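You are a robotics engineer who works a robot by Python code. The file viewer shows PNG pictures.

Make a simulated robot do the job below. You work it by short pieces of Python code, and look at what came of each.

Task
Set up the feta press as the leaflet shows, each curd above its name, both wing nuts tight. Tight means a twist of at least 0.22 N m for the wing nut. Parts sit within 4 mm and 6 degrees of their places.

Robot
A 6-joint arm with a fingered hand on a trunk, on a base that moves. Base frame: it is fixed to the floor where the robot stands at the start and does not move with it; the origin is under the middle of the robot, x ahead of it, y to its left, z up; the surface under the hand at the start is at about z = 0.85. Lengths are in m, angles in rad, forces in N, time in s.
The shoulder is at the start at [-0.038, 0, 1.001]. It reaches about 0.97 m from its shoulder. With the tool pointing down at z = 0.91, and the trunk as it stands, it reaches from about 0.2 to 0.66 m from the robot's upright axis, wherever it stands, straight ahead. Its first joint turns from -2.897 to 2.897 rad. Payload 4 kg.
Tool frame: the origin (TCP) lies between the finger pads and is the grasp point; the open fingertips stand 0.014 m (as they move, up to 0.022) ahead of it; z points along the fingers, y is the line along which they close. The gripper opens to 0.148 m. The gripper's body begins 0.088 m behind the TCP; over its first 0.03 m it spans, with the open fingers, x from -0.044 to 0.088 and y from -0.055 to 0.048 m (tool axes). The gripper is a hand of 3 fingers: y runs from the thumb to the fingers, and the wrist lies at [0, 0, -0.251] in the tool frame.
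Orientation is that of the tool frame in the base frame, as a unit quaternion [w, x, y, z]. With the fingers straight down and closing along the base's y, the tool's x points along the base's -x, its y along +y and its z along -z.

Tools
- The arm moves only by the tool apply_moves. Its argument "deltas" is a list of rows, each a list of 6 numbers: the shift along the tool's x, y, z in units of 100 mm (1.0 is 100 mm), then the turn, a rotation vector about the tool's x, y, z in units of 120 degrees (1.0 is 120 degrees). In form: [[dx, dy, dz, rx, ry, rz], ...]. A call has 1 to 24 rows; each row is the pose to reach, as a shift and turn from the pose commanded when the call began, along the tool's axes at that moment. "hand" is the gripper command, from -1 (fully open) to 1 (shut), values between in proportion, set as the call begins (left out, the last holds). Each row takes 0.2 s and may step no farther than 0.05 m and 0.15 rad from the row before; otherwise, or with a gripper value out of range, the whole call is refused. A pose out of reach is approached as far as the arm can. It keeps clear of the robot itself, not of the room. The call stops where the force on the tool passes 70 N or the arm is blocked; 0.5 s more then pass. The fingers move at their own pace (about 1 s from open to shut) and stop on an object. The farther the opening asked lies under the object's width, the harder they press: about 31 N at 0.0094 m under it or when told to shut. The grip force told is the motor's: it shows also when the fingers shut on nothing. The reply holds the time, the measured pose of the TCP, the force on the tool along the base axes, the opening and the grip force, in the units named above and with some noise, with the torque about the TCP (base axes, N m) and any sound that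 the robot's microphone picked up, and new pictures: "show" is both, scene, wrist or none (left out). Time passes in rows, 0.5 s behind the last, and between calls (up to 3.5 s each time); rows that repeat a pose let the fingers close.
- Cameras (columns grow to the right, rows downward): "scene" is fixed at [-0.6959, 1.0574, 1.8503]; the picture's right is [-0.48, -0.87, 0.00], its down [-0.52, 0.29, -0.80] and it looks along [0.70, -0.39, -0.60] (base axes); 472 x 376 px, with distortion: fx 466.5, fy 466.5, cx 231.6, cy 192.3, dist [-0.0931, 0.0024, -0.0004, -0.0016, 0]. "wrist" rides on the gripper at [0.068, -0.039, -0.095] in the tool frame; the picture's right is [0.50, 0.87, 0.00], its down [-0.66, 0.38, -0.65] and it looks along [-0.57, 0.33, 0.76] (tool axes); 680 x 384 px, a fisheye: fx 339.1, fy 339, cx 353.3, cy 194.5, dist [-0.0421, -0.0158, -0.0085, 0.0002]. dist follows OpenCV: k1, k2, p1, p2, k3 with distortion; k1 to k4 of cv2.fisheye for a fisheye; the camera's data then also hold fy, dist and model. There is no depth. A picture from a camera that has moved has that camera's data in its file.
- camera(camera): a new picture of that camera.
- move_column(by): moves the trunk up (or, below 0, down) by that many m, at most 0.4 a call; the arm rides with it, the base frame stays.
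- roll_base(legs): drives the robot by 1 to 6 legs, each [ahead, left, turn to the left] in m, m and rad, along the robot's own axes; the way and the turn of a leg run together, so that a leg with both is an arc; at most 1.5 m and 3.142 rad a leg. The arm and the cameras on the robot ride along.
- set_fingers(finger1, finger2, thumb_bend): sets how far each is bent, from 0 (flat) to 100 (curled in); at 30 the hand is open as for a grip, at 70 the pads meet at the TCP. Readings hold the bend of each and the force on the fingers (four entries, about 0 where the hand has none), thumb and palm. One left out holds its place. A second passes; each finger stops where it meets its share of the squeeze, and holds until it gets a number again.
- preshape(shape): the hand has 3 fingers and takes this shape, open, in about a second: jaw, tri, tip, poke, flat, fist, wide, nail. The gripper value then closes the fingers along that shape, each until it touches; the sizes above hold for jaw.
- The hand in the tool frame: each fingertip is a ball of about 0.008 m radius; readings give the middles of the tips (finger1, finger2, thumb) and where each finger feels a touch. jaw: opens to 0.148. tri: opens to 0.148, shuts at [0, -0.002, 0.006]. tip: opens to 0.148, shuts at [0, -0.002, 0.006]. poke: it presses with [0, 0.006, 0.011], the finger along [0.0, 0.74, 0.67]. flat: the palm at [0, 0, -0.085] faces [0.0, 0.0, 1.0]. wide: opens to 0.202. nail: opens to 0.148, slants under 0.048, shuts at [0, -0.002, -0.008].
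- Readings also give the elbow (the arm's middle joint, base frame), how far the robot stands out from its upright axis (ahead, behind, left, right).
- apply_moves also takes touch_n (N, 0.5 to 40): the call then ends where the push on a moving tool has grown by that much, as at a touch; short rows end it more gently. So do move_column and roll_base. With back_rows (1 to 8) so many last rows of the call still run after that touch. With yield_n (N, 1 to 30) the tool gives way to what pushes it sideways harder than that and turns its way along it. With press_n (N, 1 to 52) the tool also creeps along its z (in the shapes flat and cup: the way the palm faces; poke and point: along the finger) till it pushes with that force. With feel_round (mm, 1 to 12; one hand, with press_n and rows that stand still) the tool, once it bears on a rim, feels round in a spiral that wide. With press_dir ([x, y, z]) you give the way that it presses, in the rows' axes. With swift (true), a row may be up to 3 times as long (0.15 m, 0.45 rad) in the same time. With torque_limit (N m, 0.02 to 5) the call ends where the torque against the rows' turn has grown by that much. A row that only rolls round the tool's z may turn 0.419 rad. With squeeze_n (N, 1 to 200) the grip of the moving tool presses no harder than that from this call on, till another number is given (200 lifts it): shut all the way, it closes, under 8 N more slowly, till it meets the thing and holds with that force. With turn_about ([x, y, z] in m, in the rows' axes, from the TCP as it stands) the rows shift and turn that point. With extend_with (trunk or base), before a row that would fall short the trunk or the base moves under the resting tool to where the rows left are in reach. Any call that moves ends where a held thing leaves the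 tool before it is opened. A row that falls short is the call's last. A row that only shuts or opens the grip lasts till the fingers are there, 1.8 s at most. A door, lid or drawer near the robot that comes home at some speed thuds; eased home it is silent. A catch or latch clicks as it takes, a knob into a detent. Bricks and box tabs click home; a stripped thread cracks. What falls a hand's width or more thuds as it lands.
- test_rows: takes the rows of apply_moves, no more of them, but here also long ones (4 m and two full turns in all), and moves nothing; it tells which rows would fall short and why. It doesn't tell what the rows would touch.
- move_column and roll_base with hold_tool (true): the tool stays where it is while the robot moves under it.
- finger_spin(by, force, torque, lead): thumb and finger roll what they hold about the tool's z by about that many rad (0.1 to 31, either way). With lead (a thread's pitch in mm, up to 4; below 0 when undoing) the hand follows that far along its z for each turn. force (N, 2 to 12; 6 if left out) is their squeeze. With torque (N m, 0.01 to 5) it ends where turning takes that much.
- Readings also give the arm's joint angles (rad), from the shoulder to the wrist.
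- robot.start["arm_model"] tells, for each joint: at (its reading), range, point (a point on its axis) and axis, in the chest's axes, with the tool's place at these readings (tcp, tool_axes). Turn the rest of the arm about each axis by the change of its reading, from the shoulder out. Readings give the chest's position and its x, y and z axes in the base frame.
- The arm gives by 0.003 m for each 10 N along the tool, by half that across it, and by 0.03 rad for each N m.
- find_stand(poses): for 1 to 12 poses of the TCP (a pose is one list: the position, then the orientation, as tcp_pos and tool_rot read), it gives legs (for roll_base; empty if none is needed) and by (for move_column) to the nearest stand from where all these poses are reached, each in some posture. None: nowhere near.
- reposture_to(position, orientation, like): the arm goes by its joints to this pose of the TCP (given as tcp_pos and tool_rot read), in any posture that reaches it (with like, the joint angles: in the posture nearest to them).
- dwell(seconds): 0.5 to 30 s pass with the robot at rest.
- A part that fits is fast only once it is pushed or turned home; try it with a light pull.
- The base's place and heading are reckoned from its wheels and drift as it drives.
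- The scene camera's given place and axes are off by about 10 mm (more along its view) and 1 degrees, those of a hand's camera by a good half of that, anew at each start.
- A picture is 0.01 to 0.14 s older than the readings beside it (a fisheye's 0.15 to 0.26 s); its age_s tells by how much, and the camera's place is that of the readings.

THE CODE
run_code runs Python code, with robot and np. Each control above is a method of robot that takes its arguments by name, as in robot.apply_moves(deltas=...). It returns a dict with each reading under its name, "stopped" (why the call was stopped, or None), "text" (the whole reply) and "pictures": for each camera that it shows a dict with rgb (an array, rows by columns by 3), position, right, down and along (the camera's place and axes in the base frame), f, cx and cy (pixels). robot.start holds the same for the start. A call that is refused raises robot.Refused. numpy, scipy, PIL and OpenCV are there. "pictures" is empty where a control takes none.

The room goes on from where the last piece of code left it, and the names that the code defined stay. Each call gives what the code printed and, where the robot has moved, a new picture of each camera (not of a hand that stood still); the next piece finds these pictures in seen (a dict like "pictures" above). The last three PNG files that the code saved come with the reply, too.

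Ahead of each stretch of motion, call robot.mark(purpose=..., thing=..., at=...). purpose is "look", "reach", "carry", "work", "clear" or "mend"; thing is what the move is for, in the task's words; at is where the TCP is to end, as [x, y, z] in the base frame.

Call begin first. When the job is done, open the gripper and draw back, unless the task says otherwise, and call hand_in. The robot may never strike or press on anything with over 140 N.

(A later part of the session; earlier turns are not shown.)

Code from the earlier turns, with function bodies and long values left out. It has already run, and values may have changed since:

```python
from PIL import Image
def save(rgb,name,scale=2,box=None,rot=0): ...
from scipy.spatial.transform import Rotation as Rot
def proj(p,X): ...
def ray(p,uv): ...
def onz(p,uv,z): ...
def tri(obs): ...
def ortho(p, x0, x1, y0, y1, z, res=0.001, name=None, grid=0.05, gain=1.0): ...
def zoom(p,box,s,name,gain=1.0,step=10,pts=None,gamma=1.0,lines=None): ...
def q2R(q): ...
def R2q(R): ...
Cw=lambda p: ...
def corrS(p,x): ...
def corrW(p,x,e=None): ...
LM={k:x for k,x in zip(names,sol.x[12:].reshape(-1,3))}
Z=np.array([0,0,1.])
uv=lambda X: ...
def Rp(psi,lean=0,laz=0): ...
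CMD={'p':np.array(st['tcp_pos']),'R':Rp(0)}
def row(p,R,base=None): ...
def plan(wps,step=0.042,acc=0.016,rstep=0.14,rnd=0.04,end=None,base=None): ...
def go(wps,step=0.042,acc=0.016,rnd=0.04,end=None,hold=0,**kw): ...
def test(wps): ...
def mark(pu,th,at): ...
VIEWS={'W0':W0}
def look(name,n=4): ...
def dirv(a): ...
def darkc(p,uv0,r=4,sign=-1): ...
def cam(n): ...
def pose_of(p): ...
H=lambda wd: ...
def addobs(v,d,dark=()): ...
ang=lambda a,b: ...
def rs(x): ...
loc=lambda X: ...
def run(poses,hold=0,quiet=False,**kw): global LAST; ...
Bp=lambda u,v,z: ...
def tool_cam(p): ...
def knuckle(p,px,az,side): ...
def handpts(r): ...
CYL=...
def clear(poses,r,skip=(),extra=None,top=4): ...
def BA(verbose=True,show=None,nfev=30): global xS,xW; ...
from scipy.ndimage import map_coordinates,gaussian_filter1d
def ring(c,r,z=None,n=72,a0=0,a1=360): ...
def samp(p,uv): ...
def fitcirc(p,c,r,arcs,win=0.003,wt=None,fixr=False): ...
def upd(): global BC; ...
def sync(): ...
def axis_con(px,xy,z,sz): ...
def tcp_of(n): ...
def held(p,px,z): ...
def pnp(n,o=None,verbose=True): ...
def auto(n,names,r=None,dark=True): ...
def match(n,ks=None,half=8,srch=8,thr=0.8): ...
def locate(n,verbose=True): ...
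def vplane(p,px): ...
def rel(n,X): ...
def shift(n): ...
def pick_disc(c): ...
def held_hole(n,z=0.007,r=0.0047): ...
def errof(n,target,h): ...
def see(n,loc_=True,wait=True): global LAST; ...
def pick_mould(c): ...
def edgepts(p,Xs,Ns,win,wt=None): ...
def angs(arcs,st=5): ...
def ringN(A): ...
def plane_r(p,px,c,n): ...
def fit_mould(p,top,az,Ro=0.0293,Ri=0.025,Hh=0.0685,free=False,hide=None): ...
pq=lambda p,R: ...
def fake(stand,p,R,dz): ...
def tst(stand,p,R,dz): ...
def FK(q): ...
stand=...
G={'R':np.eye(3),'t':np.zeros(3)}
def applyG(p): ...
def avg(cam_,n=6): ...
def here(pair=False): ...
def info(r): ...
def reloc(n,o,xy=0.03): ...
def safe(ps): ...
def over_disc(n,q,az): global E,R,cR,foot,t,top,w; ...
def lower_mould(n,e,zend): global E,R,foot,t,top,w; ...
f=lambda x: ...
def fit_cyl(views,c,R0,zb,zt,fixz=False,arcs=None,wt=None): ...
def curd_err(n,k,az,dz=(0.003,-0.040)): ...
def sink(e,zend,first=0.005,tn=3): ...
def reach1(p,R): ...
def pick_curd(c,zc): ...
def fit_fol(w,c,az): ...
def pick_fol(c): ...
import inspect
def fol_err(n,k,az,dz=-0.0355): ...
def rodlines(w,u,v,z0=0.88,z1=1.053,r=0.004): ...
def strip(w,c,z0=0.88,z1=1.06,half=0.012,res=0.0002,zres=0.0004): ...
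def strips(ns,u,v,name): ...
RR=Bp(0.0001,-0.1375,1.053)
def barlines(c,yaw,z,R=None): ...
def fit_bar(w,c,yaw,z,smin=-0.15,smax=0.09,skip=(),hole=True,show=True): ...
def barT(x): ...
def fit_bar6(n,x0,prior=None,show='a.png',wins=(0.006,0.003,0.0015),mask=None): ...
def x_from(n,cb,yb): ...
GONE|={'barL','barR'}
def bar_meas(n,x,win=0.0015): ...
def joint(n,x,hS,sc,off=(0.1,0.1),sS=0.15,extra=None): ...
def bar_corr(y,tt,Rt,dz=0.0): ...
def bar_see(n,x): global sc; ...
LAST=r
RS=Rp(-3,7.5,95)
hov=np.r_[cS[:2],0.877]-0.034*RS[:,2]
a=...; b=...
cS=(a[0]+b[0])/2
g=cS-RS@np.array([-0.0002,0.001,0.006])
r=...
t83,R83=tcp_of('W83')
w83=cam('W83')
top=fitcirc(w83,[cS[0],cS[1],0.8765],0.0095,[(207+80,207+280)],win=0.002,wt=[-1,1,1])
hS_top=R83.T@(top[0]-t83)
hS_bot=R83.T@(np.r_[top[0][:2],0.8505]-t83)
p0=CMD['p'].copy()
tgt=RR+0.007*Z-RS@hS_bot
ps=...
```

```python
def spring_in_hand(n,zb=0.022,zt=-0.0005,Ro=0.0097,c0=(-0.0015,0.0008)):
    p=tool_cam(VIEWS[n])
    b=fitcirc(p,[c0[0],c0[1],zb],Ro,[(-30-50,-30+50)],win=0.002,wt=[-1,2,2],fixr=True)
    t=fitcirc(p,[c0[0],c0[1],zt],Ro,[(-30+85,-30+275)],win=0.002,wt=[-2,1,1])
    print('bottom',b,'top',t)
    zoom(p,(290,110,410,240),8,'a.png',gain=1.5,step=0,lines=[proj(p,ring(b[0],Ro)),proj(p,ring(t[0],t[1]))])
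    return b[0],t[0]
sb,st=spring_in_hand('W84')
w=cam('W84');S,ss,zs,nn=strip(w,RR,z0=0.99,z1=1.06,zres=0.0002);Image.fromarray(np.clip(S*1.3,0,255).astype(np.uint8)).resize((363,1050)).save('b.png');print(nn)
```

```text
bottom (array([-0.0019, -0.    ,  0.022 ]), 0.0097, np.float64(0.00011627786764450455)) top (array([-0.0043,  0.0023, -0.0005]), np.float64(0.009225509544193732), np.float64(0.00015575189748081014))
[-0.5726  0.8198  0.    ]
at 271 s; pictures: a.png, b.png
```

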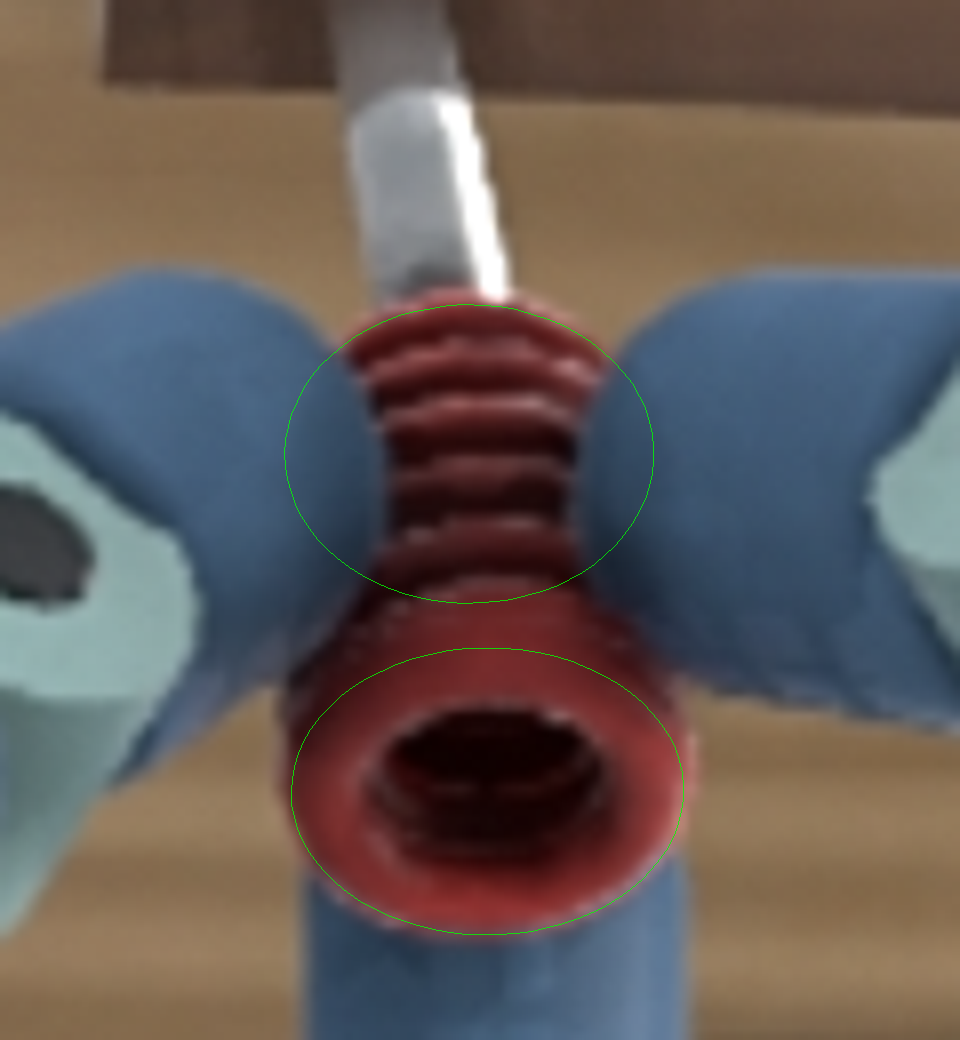

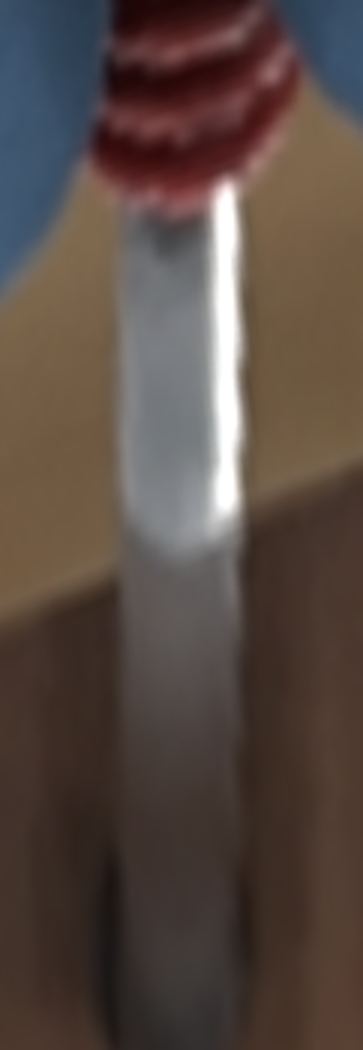

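```python
shift('W84')
hb=np.array([-0.0017,-0.0001,0.024]);R1=Rp(-3)
tgt=RR+0.005*Z-R1@hb
go([(tgt,R1)],step=0.02,acc=0.01)
w=see('W85');t,R=tcp_of('W85');sb,st=spring_in_hand('W85')
def rod_err(n,rod,hb,zlo=1.0):
    w=cam(n);t,R=tcp_of(n);e=rod-(t+R@hb)
    S,ss,zs,nn=strip(w,rod,z0=1.028,z1=1.046,zres=0.0002)
    g=np.linalg.norm(gaussian_filter1d(S.mean(0),1.5,axis=0,order=1),axis=1)
    print('edges mm',[(round(ss[i]*1e3,1),round(float(g[i]),1)) for i in range(2,len(g)-2) if g[i]>g[i-1] and g[i]>=g[i+1] and g[i]>2],'nn',nn)
    print('err mm',(e*1e3).round(2));return e
e=rod_err('W85',RR,hb)
L=[proj(w,ring(t+R@hb,0.0097))]+rodlines(w,0.0001,-0.1375,z0=0.998)
zoom(w,(280,50,420,250),6,'b.png',gain=1.5,step=0,lines=L)
```

```text
t 272.1 stop: None | tcp [0.3865, 0.0558, 1.0821] d_mm [-0.2 -0.5  0.1] drot [-0.002  -0.002   0.0008] F [0.6, 0.4, -0.7] M [-0.03, -0.01, 0.0] w 0.0162 gf 7.8 [6.4, 7.1, 0.0, 0.1, 7.0, 0.0]
    ['touch: [[0.007, 0.0033, 0.0043], [-0.0106, 0.0051, 0.0053], [-0.0007, -0.0096, 0.0057]]']
pnp [-0.0005  0.0016 -0.0008  0.0002  0.     -0.0026] sd [0.0007 0.0008 0.0007] {'wbR': (0.4, -0.3), 'gR': (0.2, -0.3), 's1b': (0.1, -0.0), 'n1': (-0.5, 0.3), 'n2': (-0.6, 0.4), 'crank': (-0.8, 0.1), 'nutR': (0.5, 0.2), 'bFL': (0.1, -0.4), 'pFL': (0.1, -0.7)}
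bottom (array([-0.0019, -0.    ,  0.022 ]), 0.0097, np.float64(0.00013159453838837258)) top (array([-0.0044,  0.0025, -0.0005]), np.float64(0.009104652389391045), np.float64(0.0001653386538811568))
edges mm [(np.float64(-4.2), 8.2), (np.float64(2.0), 28.5), (np.float64(3.6), 37.6), (np.float64(5.0), 2.0)] nn [-0.4183  0.9083  0.    ]
err mm [ 1.17 -1.27 -5.33]
at 273 s; pictures: scene, wrist, a.png, b.png
```

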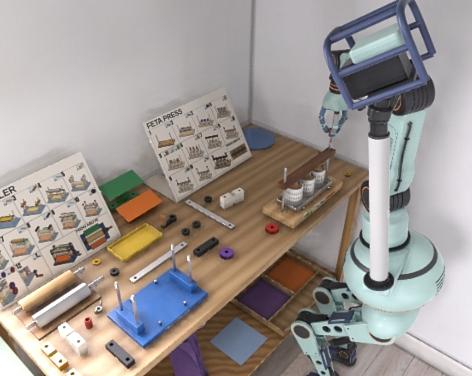

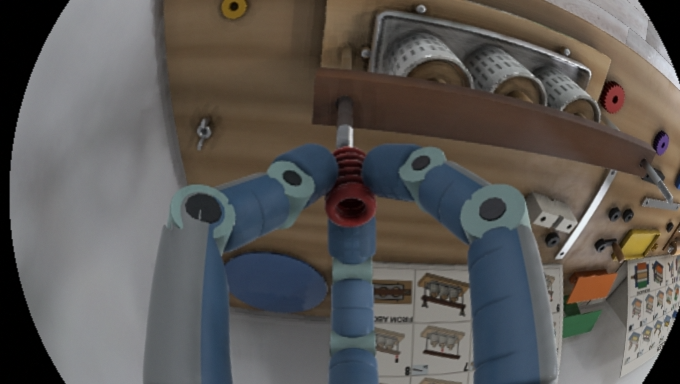

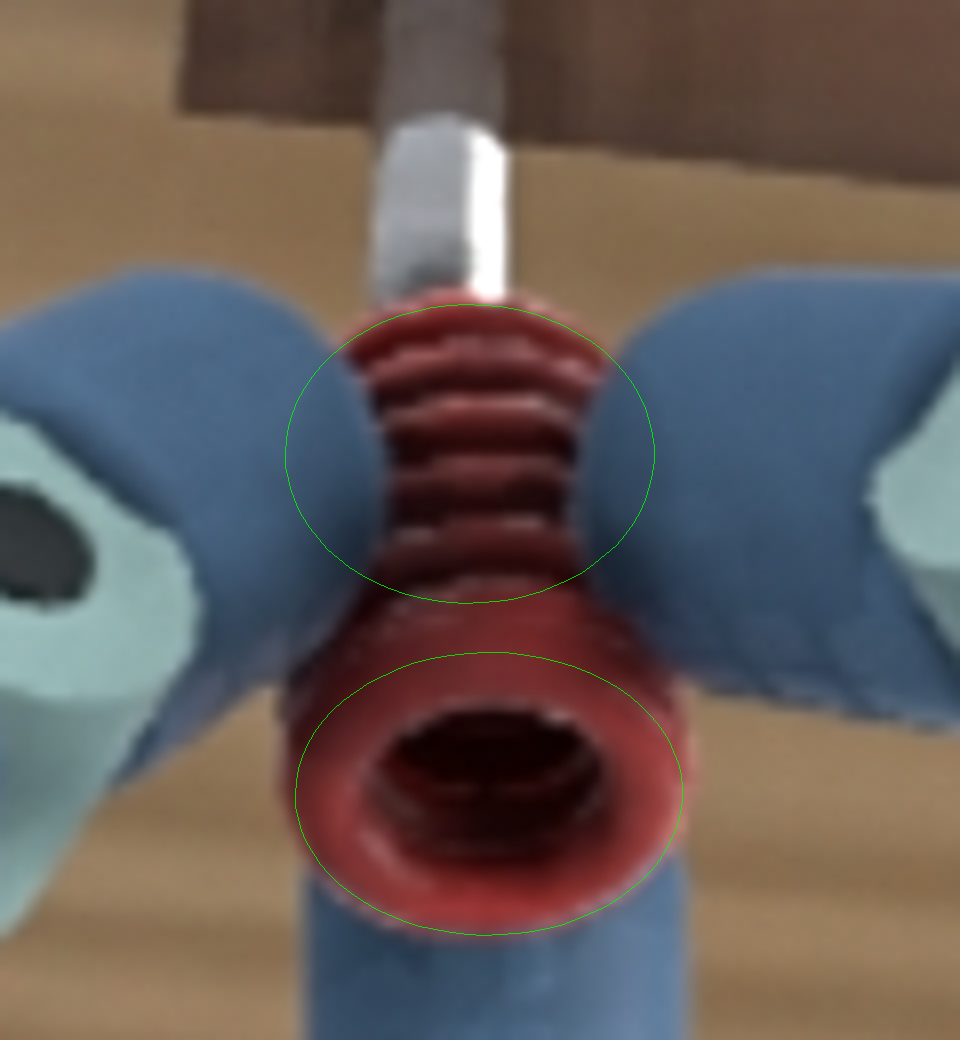

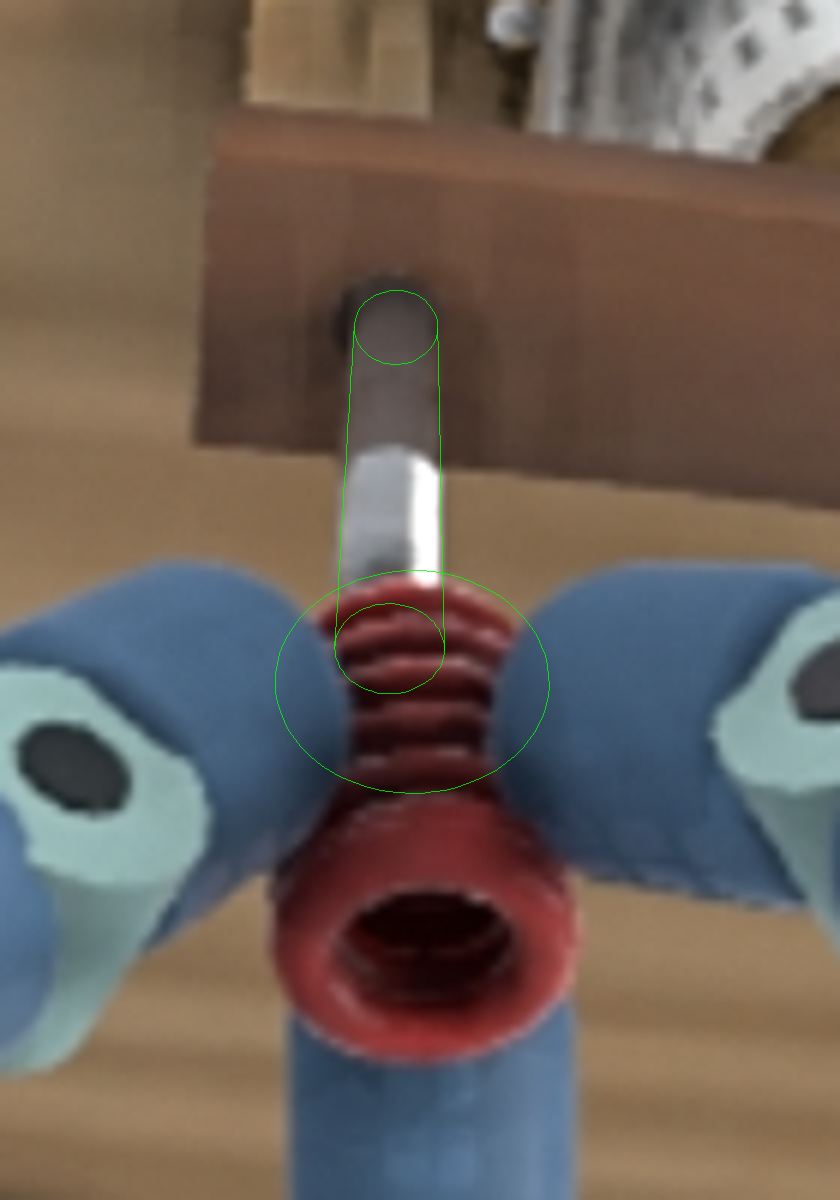

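```python
shift('W85')
r=sink([0.0013,-0.0015],1.016,first=0.002,tn=3.5);print(CMD['p'],r['fingertips'])
```

```text
t 274.6 stop: stopped in row 8: the force on the tool changed by as much as was asked; the commanded pose now lies on the row's line, as far along as the tool got | tcp [0.3883, 0.0539, 1.0554] d_mm [ 1.5 -2.2 -0.2] drot [0.     0.     0.0008] F [-1.7, -0.1, 0.6] M [0.01, -0.02, -0.04] w 0.0156 gf 8.2 [6.4, 6.5, 0.1, 0.0, 7.6, 0.1]
    ['touch: [[0.0075, 0.0044, 0.0049], [-0.0106, 0.0048, 0.005], [-0.0014, -0.0087, 0.0051]]']
[0.3868 0.0561 1.0556] [[0.0116, 0.0068, 0.0051], [-0.0142, 0.0098, 0.006], [-0.0001, -0.015, 0.0064]]
at 275 s; pictures: scene, wrist
```

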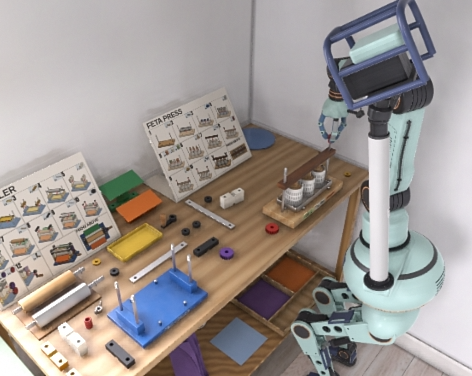

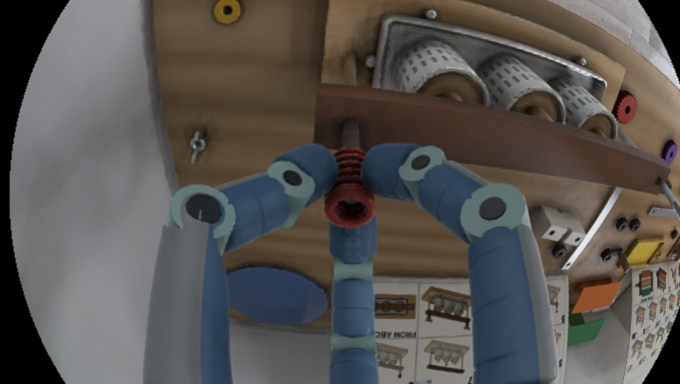

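```python
w=see('W86');print(LAST['text'][:200]);t,R=tcp_of('W86');e=rod_err('W86',RR,hb)
L=[proj(w,ring(t+R@hb,0.0097))]+rodlines(w,0.0001,-0.1375,z0=0.998)
zoom(w,(290,90,410,250),7,'b.png',gain=1.6,step=0,lines=L)
```

```text
pnp [-0.0023  0.0015 -0.0004  0.0013  0.0008 -0.0048] sd [0.0006 0.0005 0.0006] {'washR': (0.2, 0.4), 'wbR': (0.1, -0.2), 'gR': (0.2, -0.4), 's1b': (0.3, -0.2), 'n1': (-0.6, 0.6), 'n2': (-0.5, 0.5), 'crank': (-0.7, 0.1), 'bFL': (0.4, -1.5), 'pFR': (0.1, -0.3), 'pFL': (0.5, -0.4)}
t: 275.1
tcp_pos: [0.3895, 0.0571, 1.0556]
tool_rot: [0.001, 0.029, 1.0, 0.0]
wrist_force: [-1.4, 0.0, 0.0]
mean force: [-0.86, -0.52, -0.63]
moment: [-0.03, -0.01, 0.0]
width: 0.0155
finger_force: 7.
edges mm [(np.float64(-6.0), 4.5), (np.float64(3.4), 5.4)] nn [-0.4533  0.8914  0.    ]
err mm [ 0.04  1.8  21.59]
at 275 s; pictures: scene, wrist, b.png
```

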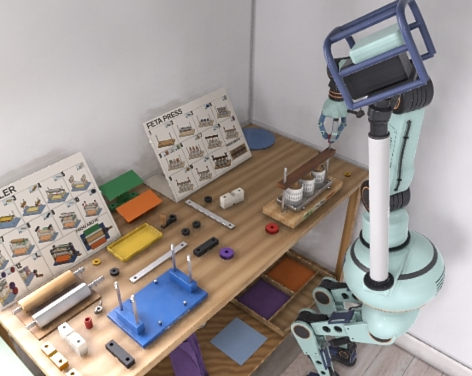

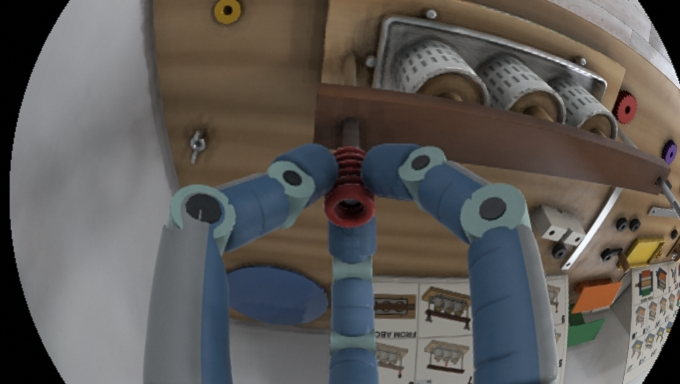

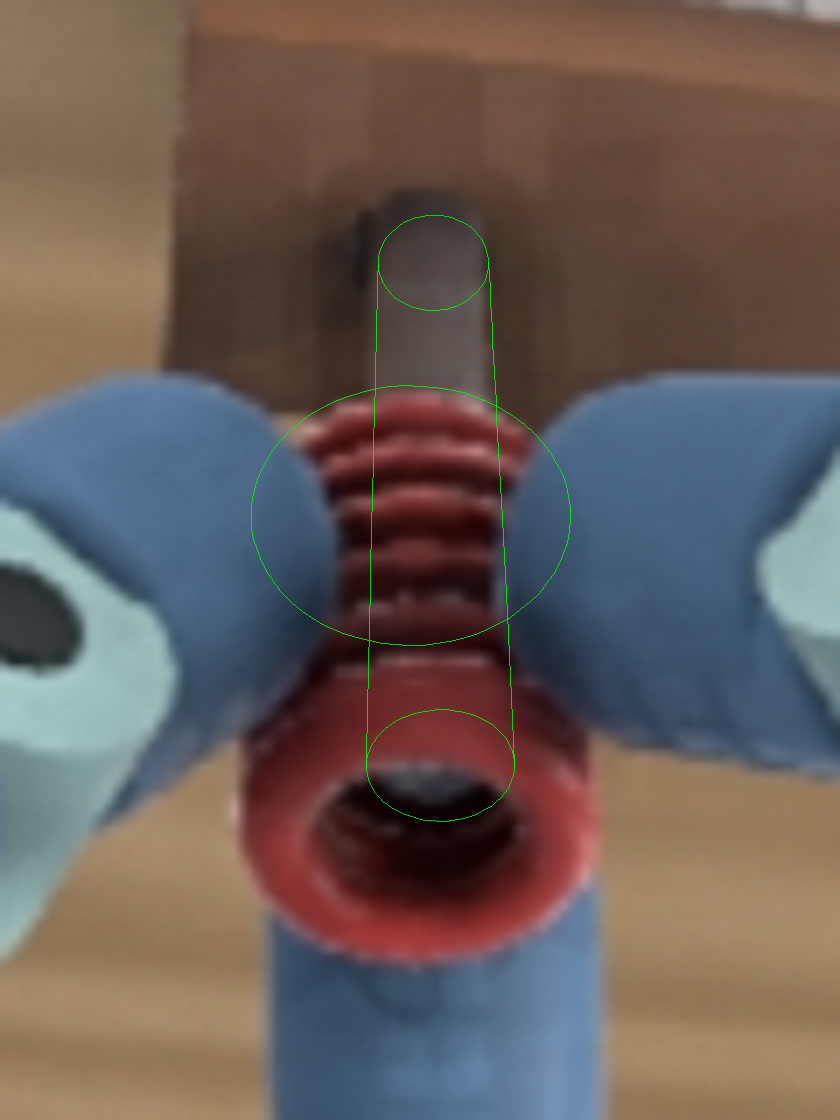

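```python
r=sink([-0.0022,-0.0005],1.016,first=0.001,tn=5);print(CMD['p'],r['fingertips'])
```

```text
t 277.7 stop: stopped in row 9: the force on the tool changed by as much as was asked; the commanded pose now lies on the row's line, as far along as the tool got | tcp [0.3858, 0.0521, 1.0179] d_mm [ 1.2 -3.5 -1.7] drot [0.     0.     0.0008] F [-0.2, 0.1, -1.0] M [-0.03, 0.01, -0.01] w 0.017 gf 7.6 [5.3, 7.4, 0.0, 0.0, 7.7, 0.1]
    ['touch: [[0.0067, 0.0032, 0.0052], [-0.011, 0.0048, 0.0046], [-0.0007, -0.009, 0.0044]]']
[0.3846 0.0556 1.0196] [[0.0116, 0.0068, 0.0051], [-0.0151, 0.0094, 0.0057], [0.0003, -0.0147, 0.005]]
at 278 s; pictures: scene, wrist
```

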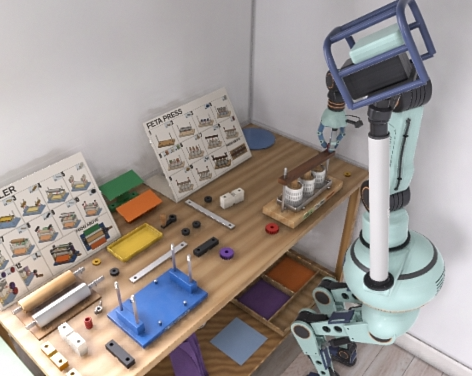

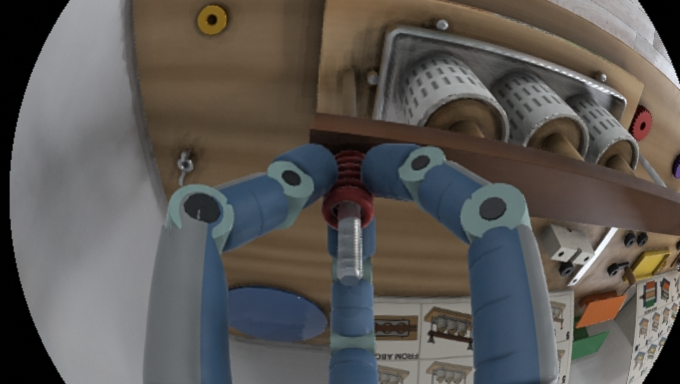

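```python
VIEWS['SW87']=avg('scene',24);sc=cam('SW87')
zoom(sc,(265,125,355,215),10,'a.png',gain=1.3,step=0,lines=[proj(sc,L) for L in barlines(Bp(0,0,0),0,0.998)])
zoom(sc,(0,215,215,376),6,'b.png',gain=1.1,step=10)
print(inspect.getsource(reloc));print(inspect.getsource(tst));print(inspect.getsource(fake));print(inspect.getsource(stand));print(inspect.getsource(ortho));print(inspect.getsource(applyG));print(G)
```

```text
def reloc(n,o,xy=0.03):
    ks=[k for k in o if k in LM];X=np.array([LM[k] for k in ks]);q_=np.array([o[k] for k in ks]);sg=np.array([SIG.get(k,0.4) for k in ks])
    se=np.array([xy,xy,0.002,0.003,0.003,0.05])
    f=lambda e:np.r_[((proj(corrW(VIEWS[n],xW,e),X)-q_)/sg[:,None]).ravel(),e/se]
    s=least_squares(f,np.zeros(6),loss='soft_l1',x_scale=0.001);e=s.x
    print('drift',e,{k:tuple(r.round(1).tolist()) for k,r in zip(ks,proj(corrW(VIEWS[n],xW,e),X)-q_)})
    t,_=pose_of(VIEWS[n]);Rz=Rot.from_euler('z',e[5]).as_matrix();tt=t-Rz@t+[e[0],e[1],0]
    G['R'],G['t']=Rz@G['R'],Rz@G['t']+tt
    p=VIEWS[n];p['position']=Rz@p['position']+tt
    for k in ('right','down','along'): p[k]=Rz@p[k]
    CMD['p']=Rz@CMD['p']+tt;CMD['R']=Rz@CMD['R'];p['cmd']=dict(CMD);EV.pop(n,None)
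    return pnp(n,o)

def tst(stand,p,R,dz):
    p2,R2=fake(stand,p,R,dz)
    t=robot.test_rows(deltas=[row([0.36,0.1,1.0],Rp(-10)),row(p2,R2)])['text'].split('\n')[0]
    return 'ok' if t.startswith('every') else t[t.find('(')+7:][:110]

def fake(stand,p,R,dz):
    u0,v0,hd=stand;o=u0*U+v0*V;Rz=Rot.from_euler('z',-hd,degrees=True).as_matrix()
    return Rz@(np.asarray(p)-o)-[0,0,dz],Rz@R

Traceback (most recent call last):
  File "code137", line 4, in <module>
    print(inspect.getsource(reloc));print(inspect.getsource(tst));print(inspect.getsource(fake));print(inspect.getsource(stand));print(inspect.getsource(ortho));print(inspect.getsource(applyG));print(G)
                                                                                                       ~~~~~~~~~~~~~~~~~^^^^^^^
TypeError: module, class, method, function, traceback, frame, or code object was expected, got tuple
at 278 s; pictures: a.png, b.png
```

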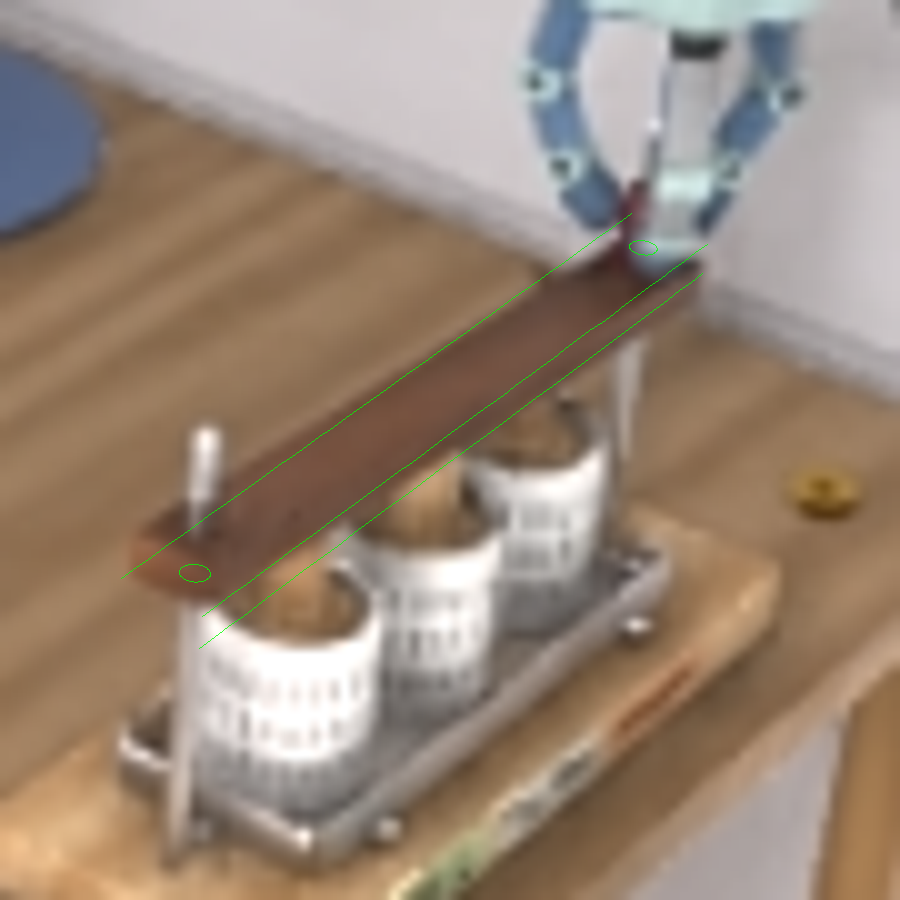

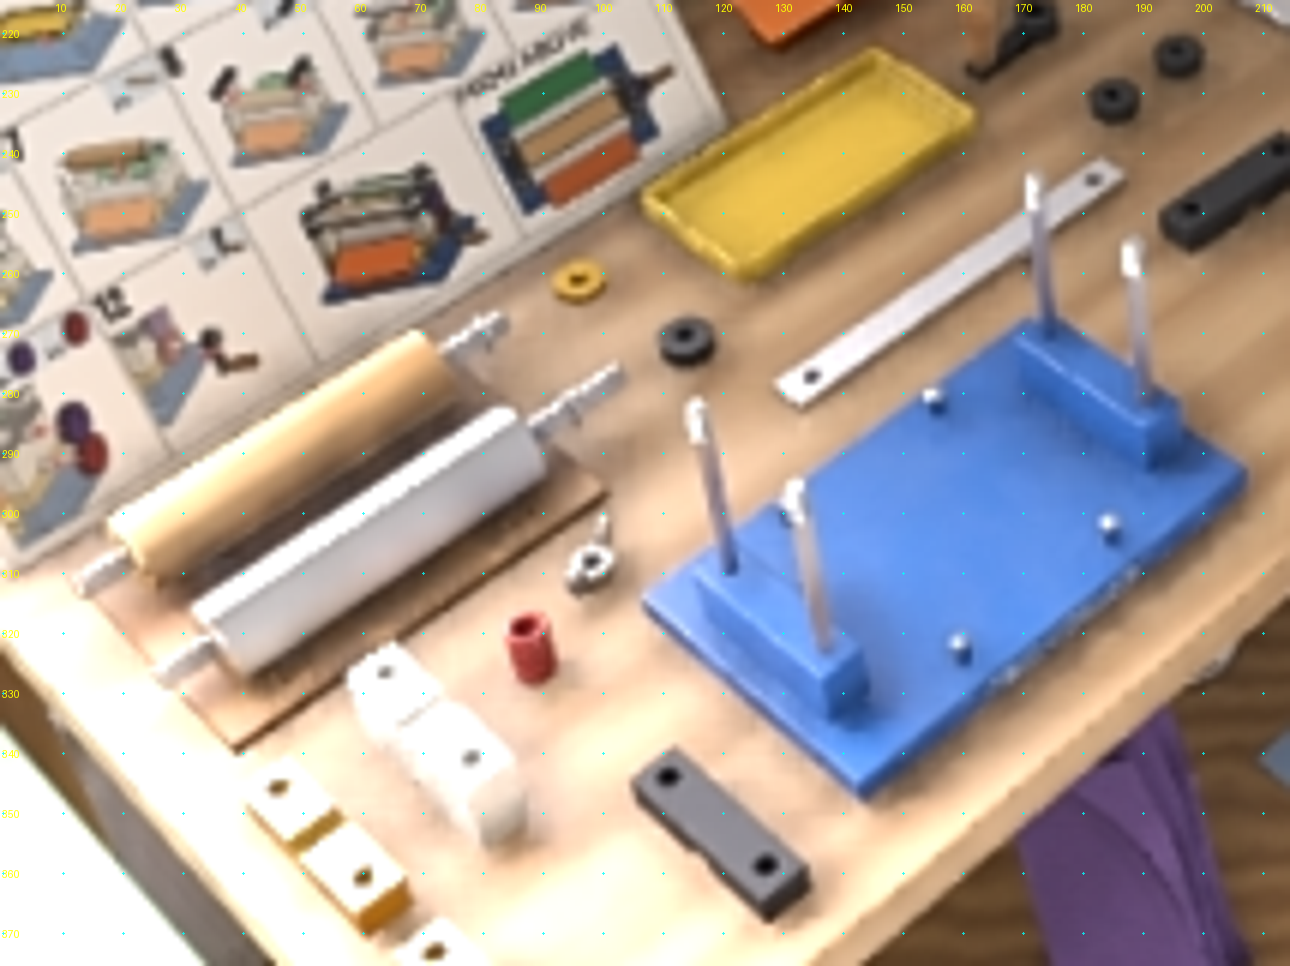

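```python
print(G)
P={'spring':((87.6,318.8),0.877),'nut':((98.1,308),0.860),'washer':((95.9,261),0.856),'blackw':((113.7,270.6),0.861),'wing1':((100.3,301),0.875),'wing2':((95,311),0.875),
'plankFR':((100.7,296),0.856),'plankFL':((38.7,338.5),0.856),'shaft1':((102.5,276.3),0.885),'shaft2':((83.5,267.5),0.885),'rollA':((83.5,283),0.905),'rollB':((68,270.5),0.905),
'wb1':((63.6,326.5),0.885),'wb2':((78,340.6),0.885),'wbc':((65.5,321.7),0.885),'blueBL':((106.7,314.7),0.862),'blueFL':((143.3,346),0.862),'blueBR':((171,266),0.862),'yT1':((106.7,247.5),0.866),'yT2':((124,258.5),0.866),'leafF1':((120.3,235.5),0.851),'leafF2':((3,308.5),0.851),'strip':((134.7,277),0.854),'blk':((110.7,343.8),0.862),
'p0':((171.5,244),0.99),'p1':((188,255.3),0.99),'p2':((115.5,282),0.99),'p3':((131.7,295.3),0.99),'p2b':((121.3,309.5),0.885),'p3b':((137,322),0.885)}
for k,(q,z) in P.items(): print(k,loc(onz(sc,q,z)[0]).round(3))
def base_now():
    r=LAST;x,y,h=r['robot x, y, heading'] if 'robot x, y, heading' in r else eval([l for l in r['text'].split('\n') if l.startswith('robot x')][0].split(': ')[1])
    o=G['R']@np.array([x,y,0])+G['t'];return o,h+np.arctan2(G['R'][1,0],G['R'][0,0])
o,h=base_now();print(loc(o),np.degrees(h))
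def fake2(st,p,R,dz=0):
    o,h=base_now();o2=Bp(st[0],st[1],0);Q=Rot.from_euler('z',h-np.radians(st[2])).as_matrix()
    return o+Q@(np.asarray(p)-o2)-[0,0,dz],Q@R
def tst2(st,p,R,dz=0):
    p2,R2=fake2(st,p,R,dz);o,h=base_now()
    t=robot.test_rows(deltas=[row(o+0.42*dirv(np.degrees(h))+[0,0,1.05],Rp(-10)),row(p2,R2)])['text'].split('\n')[0]
    return 'ok' if t.startswith('every') else t[t.find('('):][:150]
T={'sprL':(0.105,0.838,0.875,20),'nutL':(0.128,0.789,0.866,20),'washL':(0.28,0.68,0.866,0),'washR':(-0.0345,-0.2506,0.866,-40),'nutR':(0.108,-0.291,0.866,-40),'rodR':(0,-0.1375,1.09,-40),'rodL':(0,0.1375,1.09,-40),'rodLlo':(0,0.1375,1.02,-40)}
for st,dz in (((-0.241,0.29,28),0),((-0.241,0.29,28),0.12),((-0.241,0.31,28),0.12)):
    print(st,dz)
    for k,(u,v,z,ps) in T.items(): print('  ',k,round(np.hypot(u-st[0],v-st[1]),3),tst2(st,Bp(u,v,z),Rp(ps),dz))
```

```text
{'R': array([[ 1.    , -0.0064,  0.    ],
       [ 0.0064,  1.    ,  0.    ],
       [ 0.    ,  0.    ,  1.    ]]), 't': array([-0.0008, -0.0057,  0.    ])}
spring [0.108 0.841 0.877]
nut [0.131 0.794 0.86 ]
washer [0.29  0.687 0.856]
blackw [0.213 0.678 0.861]
wing1 [0.135 0.781 0.875]
wing2 [0.117 0.811 0.875]
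plankFR [0.165 0.761 0.856]
plankFL [0.165 0.958 0.856]
shaft1 [0.197 0.725 0.885]
shaft2 [0.266 0.742 0.885]
rollA [0.197 0.785 0.905]
rollB [0.27  0.787 0.905]
wb1 [0.127 0.9   0.885]
wb2 [0.063 0.9   0.885]
wbc [0.136 0.888 0.885]
blueBL [0.094 0.793 0.862]
blueFL [-0.055  0.792  0.862]
blueBR [0.1   0.552 0.862]
yT1 [0.304 0.633 0.866]
yT2 [0.226 0.628 0.866]
leafF1 [0.333 0.56  0.851]
leafF2 [0.332 0.972 0.851]
strip [0.152 0.649 0.854]
blk [0.011 0.843 0.862]
p0 [0.06  0.575 0.99 ]
p1 [-0.005  0.576  0.99 ]
p2 [0.061 0.765 0.99 ]
p3 [-0.003  0.765  0.99 ]
p2b [0.061 0.765 0.885]
p3b [-0.001  0.763  0.885]
[-0.2422 -0.0235  0.    ] 28.49878973724593
(-0.241, 0.29, 28) 0
   sprL 0.648 ok
   nutL 0.621 ok
   washL 0.651 ok
   washR 0.579 ok
   nutR 0.678 ok
   rodR 0.491 ok
   rodL 0.285 ok
   rodLlo 0.285 ok
(-0.241, 0.29, 28) 0.12
   sprL 0.648 ok
   nutL 0.621 ok
   washL 0.651 ok
   washR 0.579 ok
   nutR 0.678 ok
   rodR 0.491 ok
   rodL 0.285 ok
   rodLlo 0.285 ok
(-0.241, 0.31, 28) 0.12
   sprL 0.631 ok
   nutL 0.605 ok
   washL 0.639 ok
   washR 0.597 ok
   nutR 0.695 ok
   rodR 0.508 ok
   rodL 0.296 ok
   rodLlo 0.296 ok
at 278 s; pictures: scene, wrist
```

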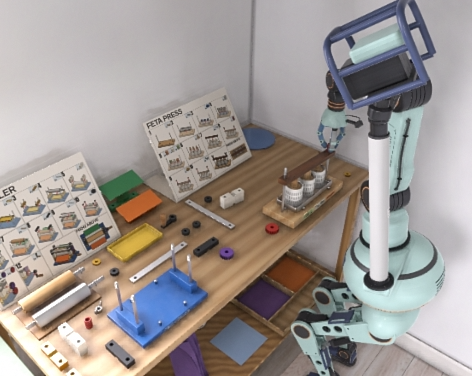

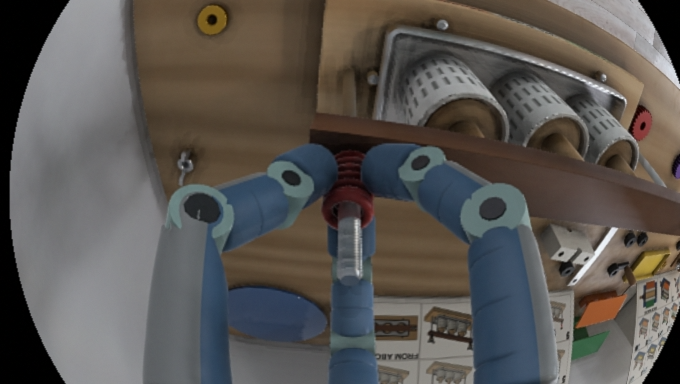

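```python
zoom(sc,(140,215,472,376),4,'a.png',gain=1.3,step=0,lines=[proj(sc,[Bp(u,v,z) for v in np.linspace(-0.2,0.7,20)]) for u,z in ((-0.06,0.235),(-0.086,0.36),(-0.086,0.0))])
I=Image.new('RGB',(1360,768))
for i,n in enumerate(('W35','W51','W29','W53')):
    w=cam(n);I.paste(zoom(w,(0,0,680,384),1,None,step=0,lines=[proj(w,[Bp(u,v,0) for v in np.linspace(0.0,0.7,20)]) for u in (-0.086,-0.4)]+[proj(w,[Bp(u,0.62,0) for u in np.linspace(-0.55,-0.086,20)])]),(680*(i%2),384*(i//2)))
I.save('b.png')
st=(-0.241,0.29,28.5)
for k,(u,v,z,ps) in {'sprL':(0.118,0.858,0.875,20),'washL':(0.307,0.70,0.866,0),'nutR':(0.118,-0.308,0.866,-40),'nutR+':(0.118,-0.308,0.92,-40)}.items(): print('  ',k,round(np.hypot(u-st[0],v-st[1]),3),tst2(st,Bp(u,v,z),Rp(ps),0))
```

```text
sprL 0.672 ok
   washL 0.684 ok
   nutR 0.697 (row 2: the arm is stretched; short by 0.003 m and 0.0 rad; the last pose is in reach with the trunk moved by 0.05 m; with extend_with the robot looks
   nutR+ 0.697 (row 2: the arm is stretched; short by 0.018 m and 0.017 rad; the last pose is in reach with the trunk moved by 0.1 m; with extend_with the robot look
at 278 s; pictures: scene, wrist, a.png, b.png
```

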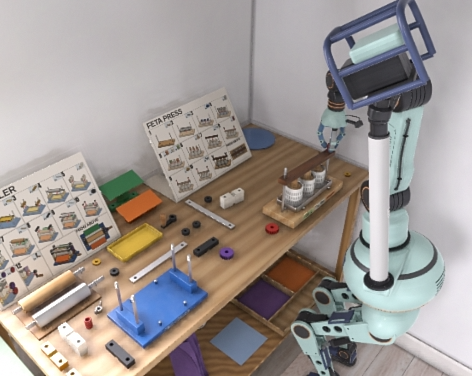

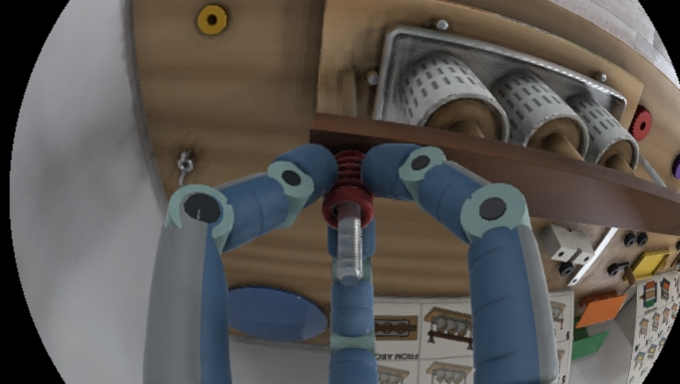

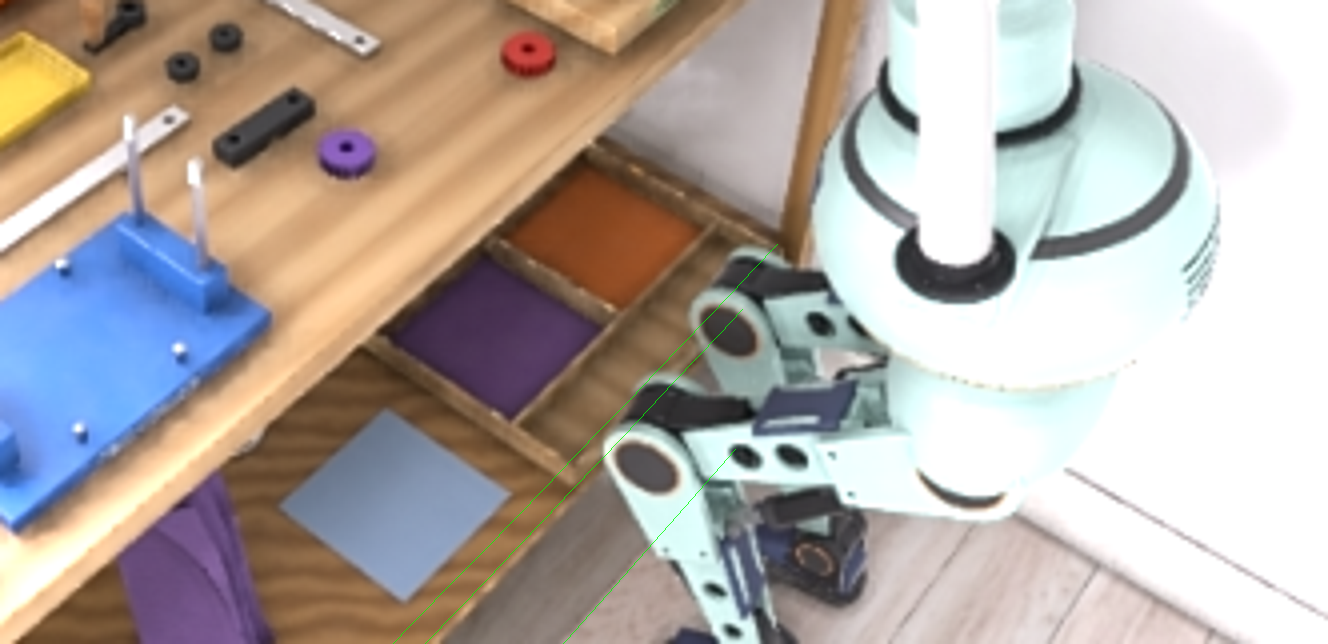

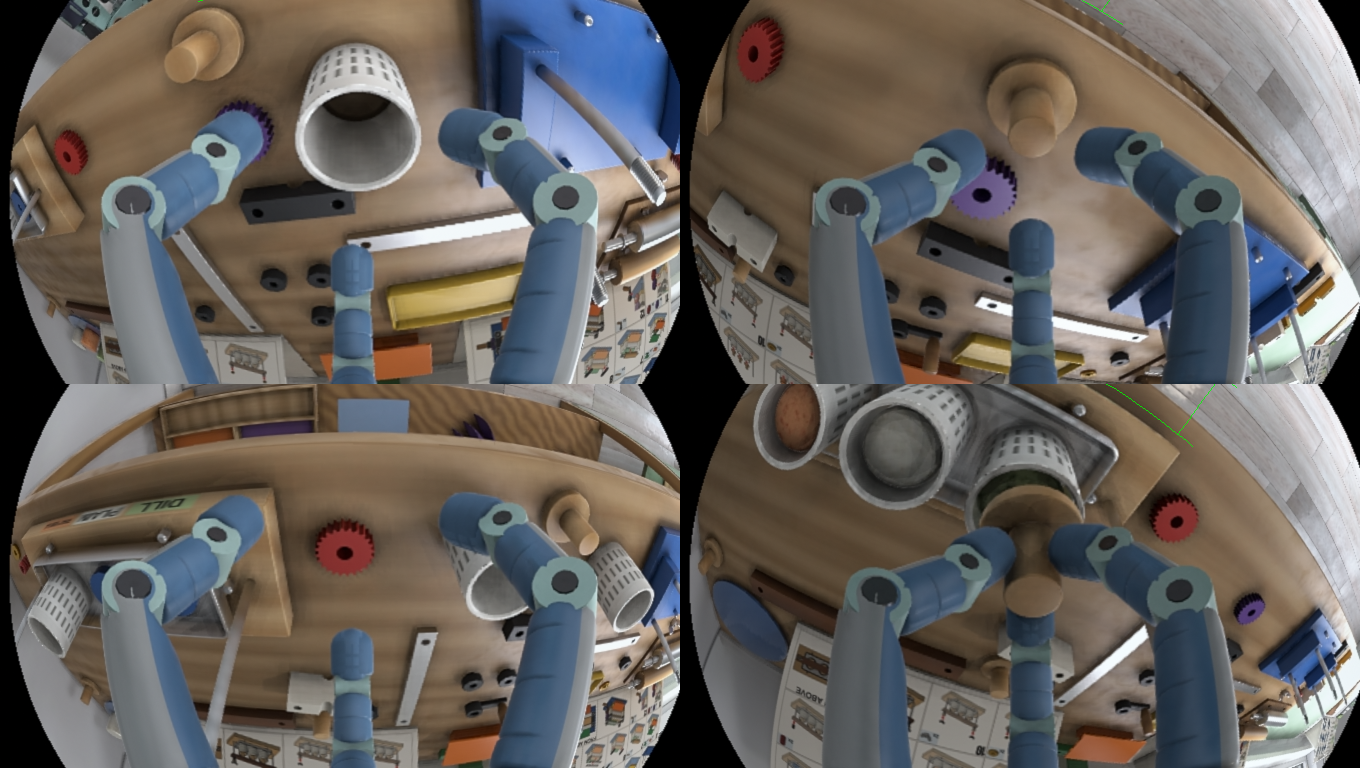

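```python
mark('clear','spring',CMD['p']+[0,0,0.11])
run([(CMD['p'],CMD['R'])],hold=0,hand=H(0.034))
t0,R0=here()
r=robot.move_column(by=0.11);LAST=r;print(r['text'])
t1,R1=here();print(loc(t0),loc(t1),Rot.from_matrix(R1@R0.T).as_rotvec())
if t1[2]>1.10 and not r['stopped']:
    o,h=base_now();d=Bp(-0.241,0.285,0)-o;dl=Rot.from_euler('z',-h).as_matrix()@d;print(dl)
    mark('reach','spring',Bp(0.108,0.841,0.875))
    r=robot.roll_base(legs=[[float(dl[0]),float(dl[1]),0.0]]);LAST=r;print(r['text'])
    t2,R2=here();o2,h2=base_now();print(loc(o2),np.degrees(h2),loc(t2))
    CMD['p']=t2.copy();CMD['R']=Rot.from_euler('z',h2-h).as_matrix()@CMD['R']
    w=see('W88',False)
    ks=[k for k in LM if k not in GONE];q=proj(w,np.array([LM[k] for k in ks]))
    zoom(w,(0,0,680,384),2,'a.png',gain=1.2,step=0,pts=q)
```

```text
t 278.7 stop: None | tcp [0.3857, 0.0521, 1.0179] d_mm [ 1.1 -3.5 -1.7] drot [-0.     -0.002   0.0008] F [-0.2, 0.5, 0.3] M [0.04, 0.04, 0.03] w 0.035 gf 0.0 [0.1, 0.1, 0.0, 0.1, 0.1, 0.0]
    ['mean force: [-0.02, -0.31, -0.26]']
t: 280.6
tcp_pos: [0.386, 0.0554, 1.1284]
tool_rot: [0.0, 0.029, 1.0, 0.0]
wrist_force: [-0.7, -0.1, -0.1]
moment: [0.03, 0.0, 0.02]
width: 0.0338
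finger_force: 0.2
shape: jaw
bend: [61.0, 61.0, 61.0]
finger forces: [0.0, 0.0, 0.0, 0.0, 0.0, 0.1]
fingertips: [[0.0206, 0.0122, 0.0064], [-0.0221, 0.0115, 0.0056], [0.0005, -0.0253, 0.006]]
joint angles: [0.648, -0.337, 0.0, 2.197, 0.096, 1.166, -1.7]
elbow: [0.0614, 0.1147, 1.4784]
trunk travel left (down, up): [-0.26, 0.057]
robot x, y, heading: [0.123, 0.0847, 0.491]
stands out: [0.281, 0.288, 0.329, 0.26]
chest position: [0.0722, 0.0597, 1.1133]
chest axes: [[0.8723, 0.4667, -0.146], [-0.4717, 0.8817, 0.0], [0.1287, 0.0689, 0.9893]]
[-0.0034 -0.1402  1.0197] [-0.0039 -0.1401  1.13  ] [-0.0022 -0.0003  0.0008]
[0.0461 0.305  0.    ]
t: 283.9
tcp_pos: [0.281, 0.3564, 1.1296]
tool_rot: [0.0, 0.028, 1.0, 0.0]
wrist_force: [-0.3, 0.2, -0.2]
moment: [-0.01, 0.03, 0.0]
width: 0.0338
finger_force: 0.2
shape: jaw
bend: [61.0, 61.0, 61.0]
finger forces: [0.0, 0.0, 0.0, 0.0, 0.1, 0.1]
fingertips: [[0.0206, 0.0122, 0.0064], [-0.0221, 0.0115, 0.0056], [0.0005, -0.0253, 0.006]]
joint angles: [0.646, -0.339, 0.0, 2.196, 0.096, 1.166, -1.698]
elbow: [-0.0458, 0.4139, 1.4803]
trunk travel left (down, up): [-0.26, 0.057]
robot x, y, heading: [0.0186, 0.388, 0.488]
stands out: [0.283, 0.288, 0.329, 0.26]
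chest position: [-0.0337, 0.3608, 1.1133]
chest axes: [[0.8713, 0.4683, -0.1468], [-0.4734, 0.8808, 0.0003], [0.1295, 0.0692, 0.9892]]
[-0.238   0.2973  0.    ] 28.326902398706682 [-0.0023  0.1799  1.1304]
at 284 s; pictures: scene, wrist, a.png
```

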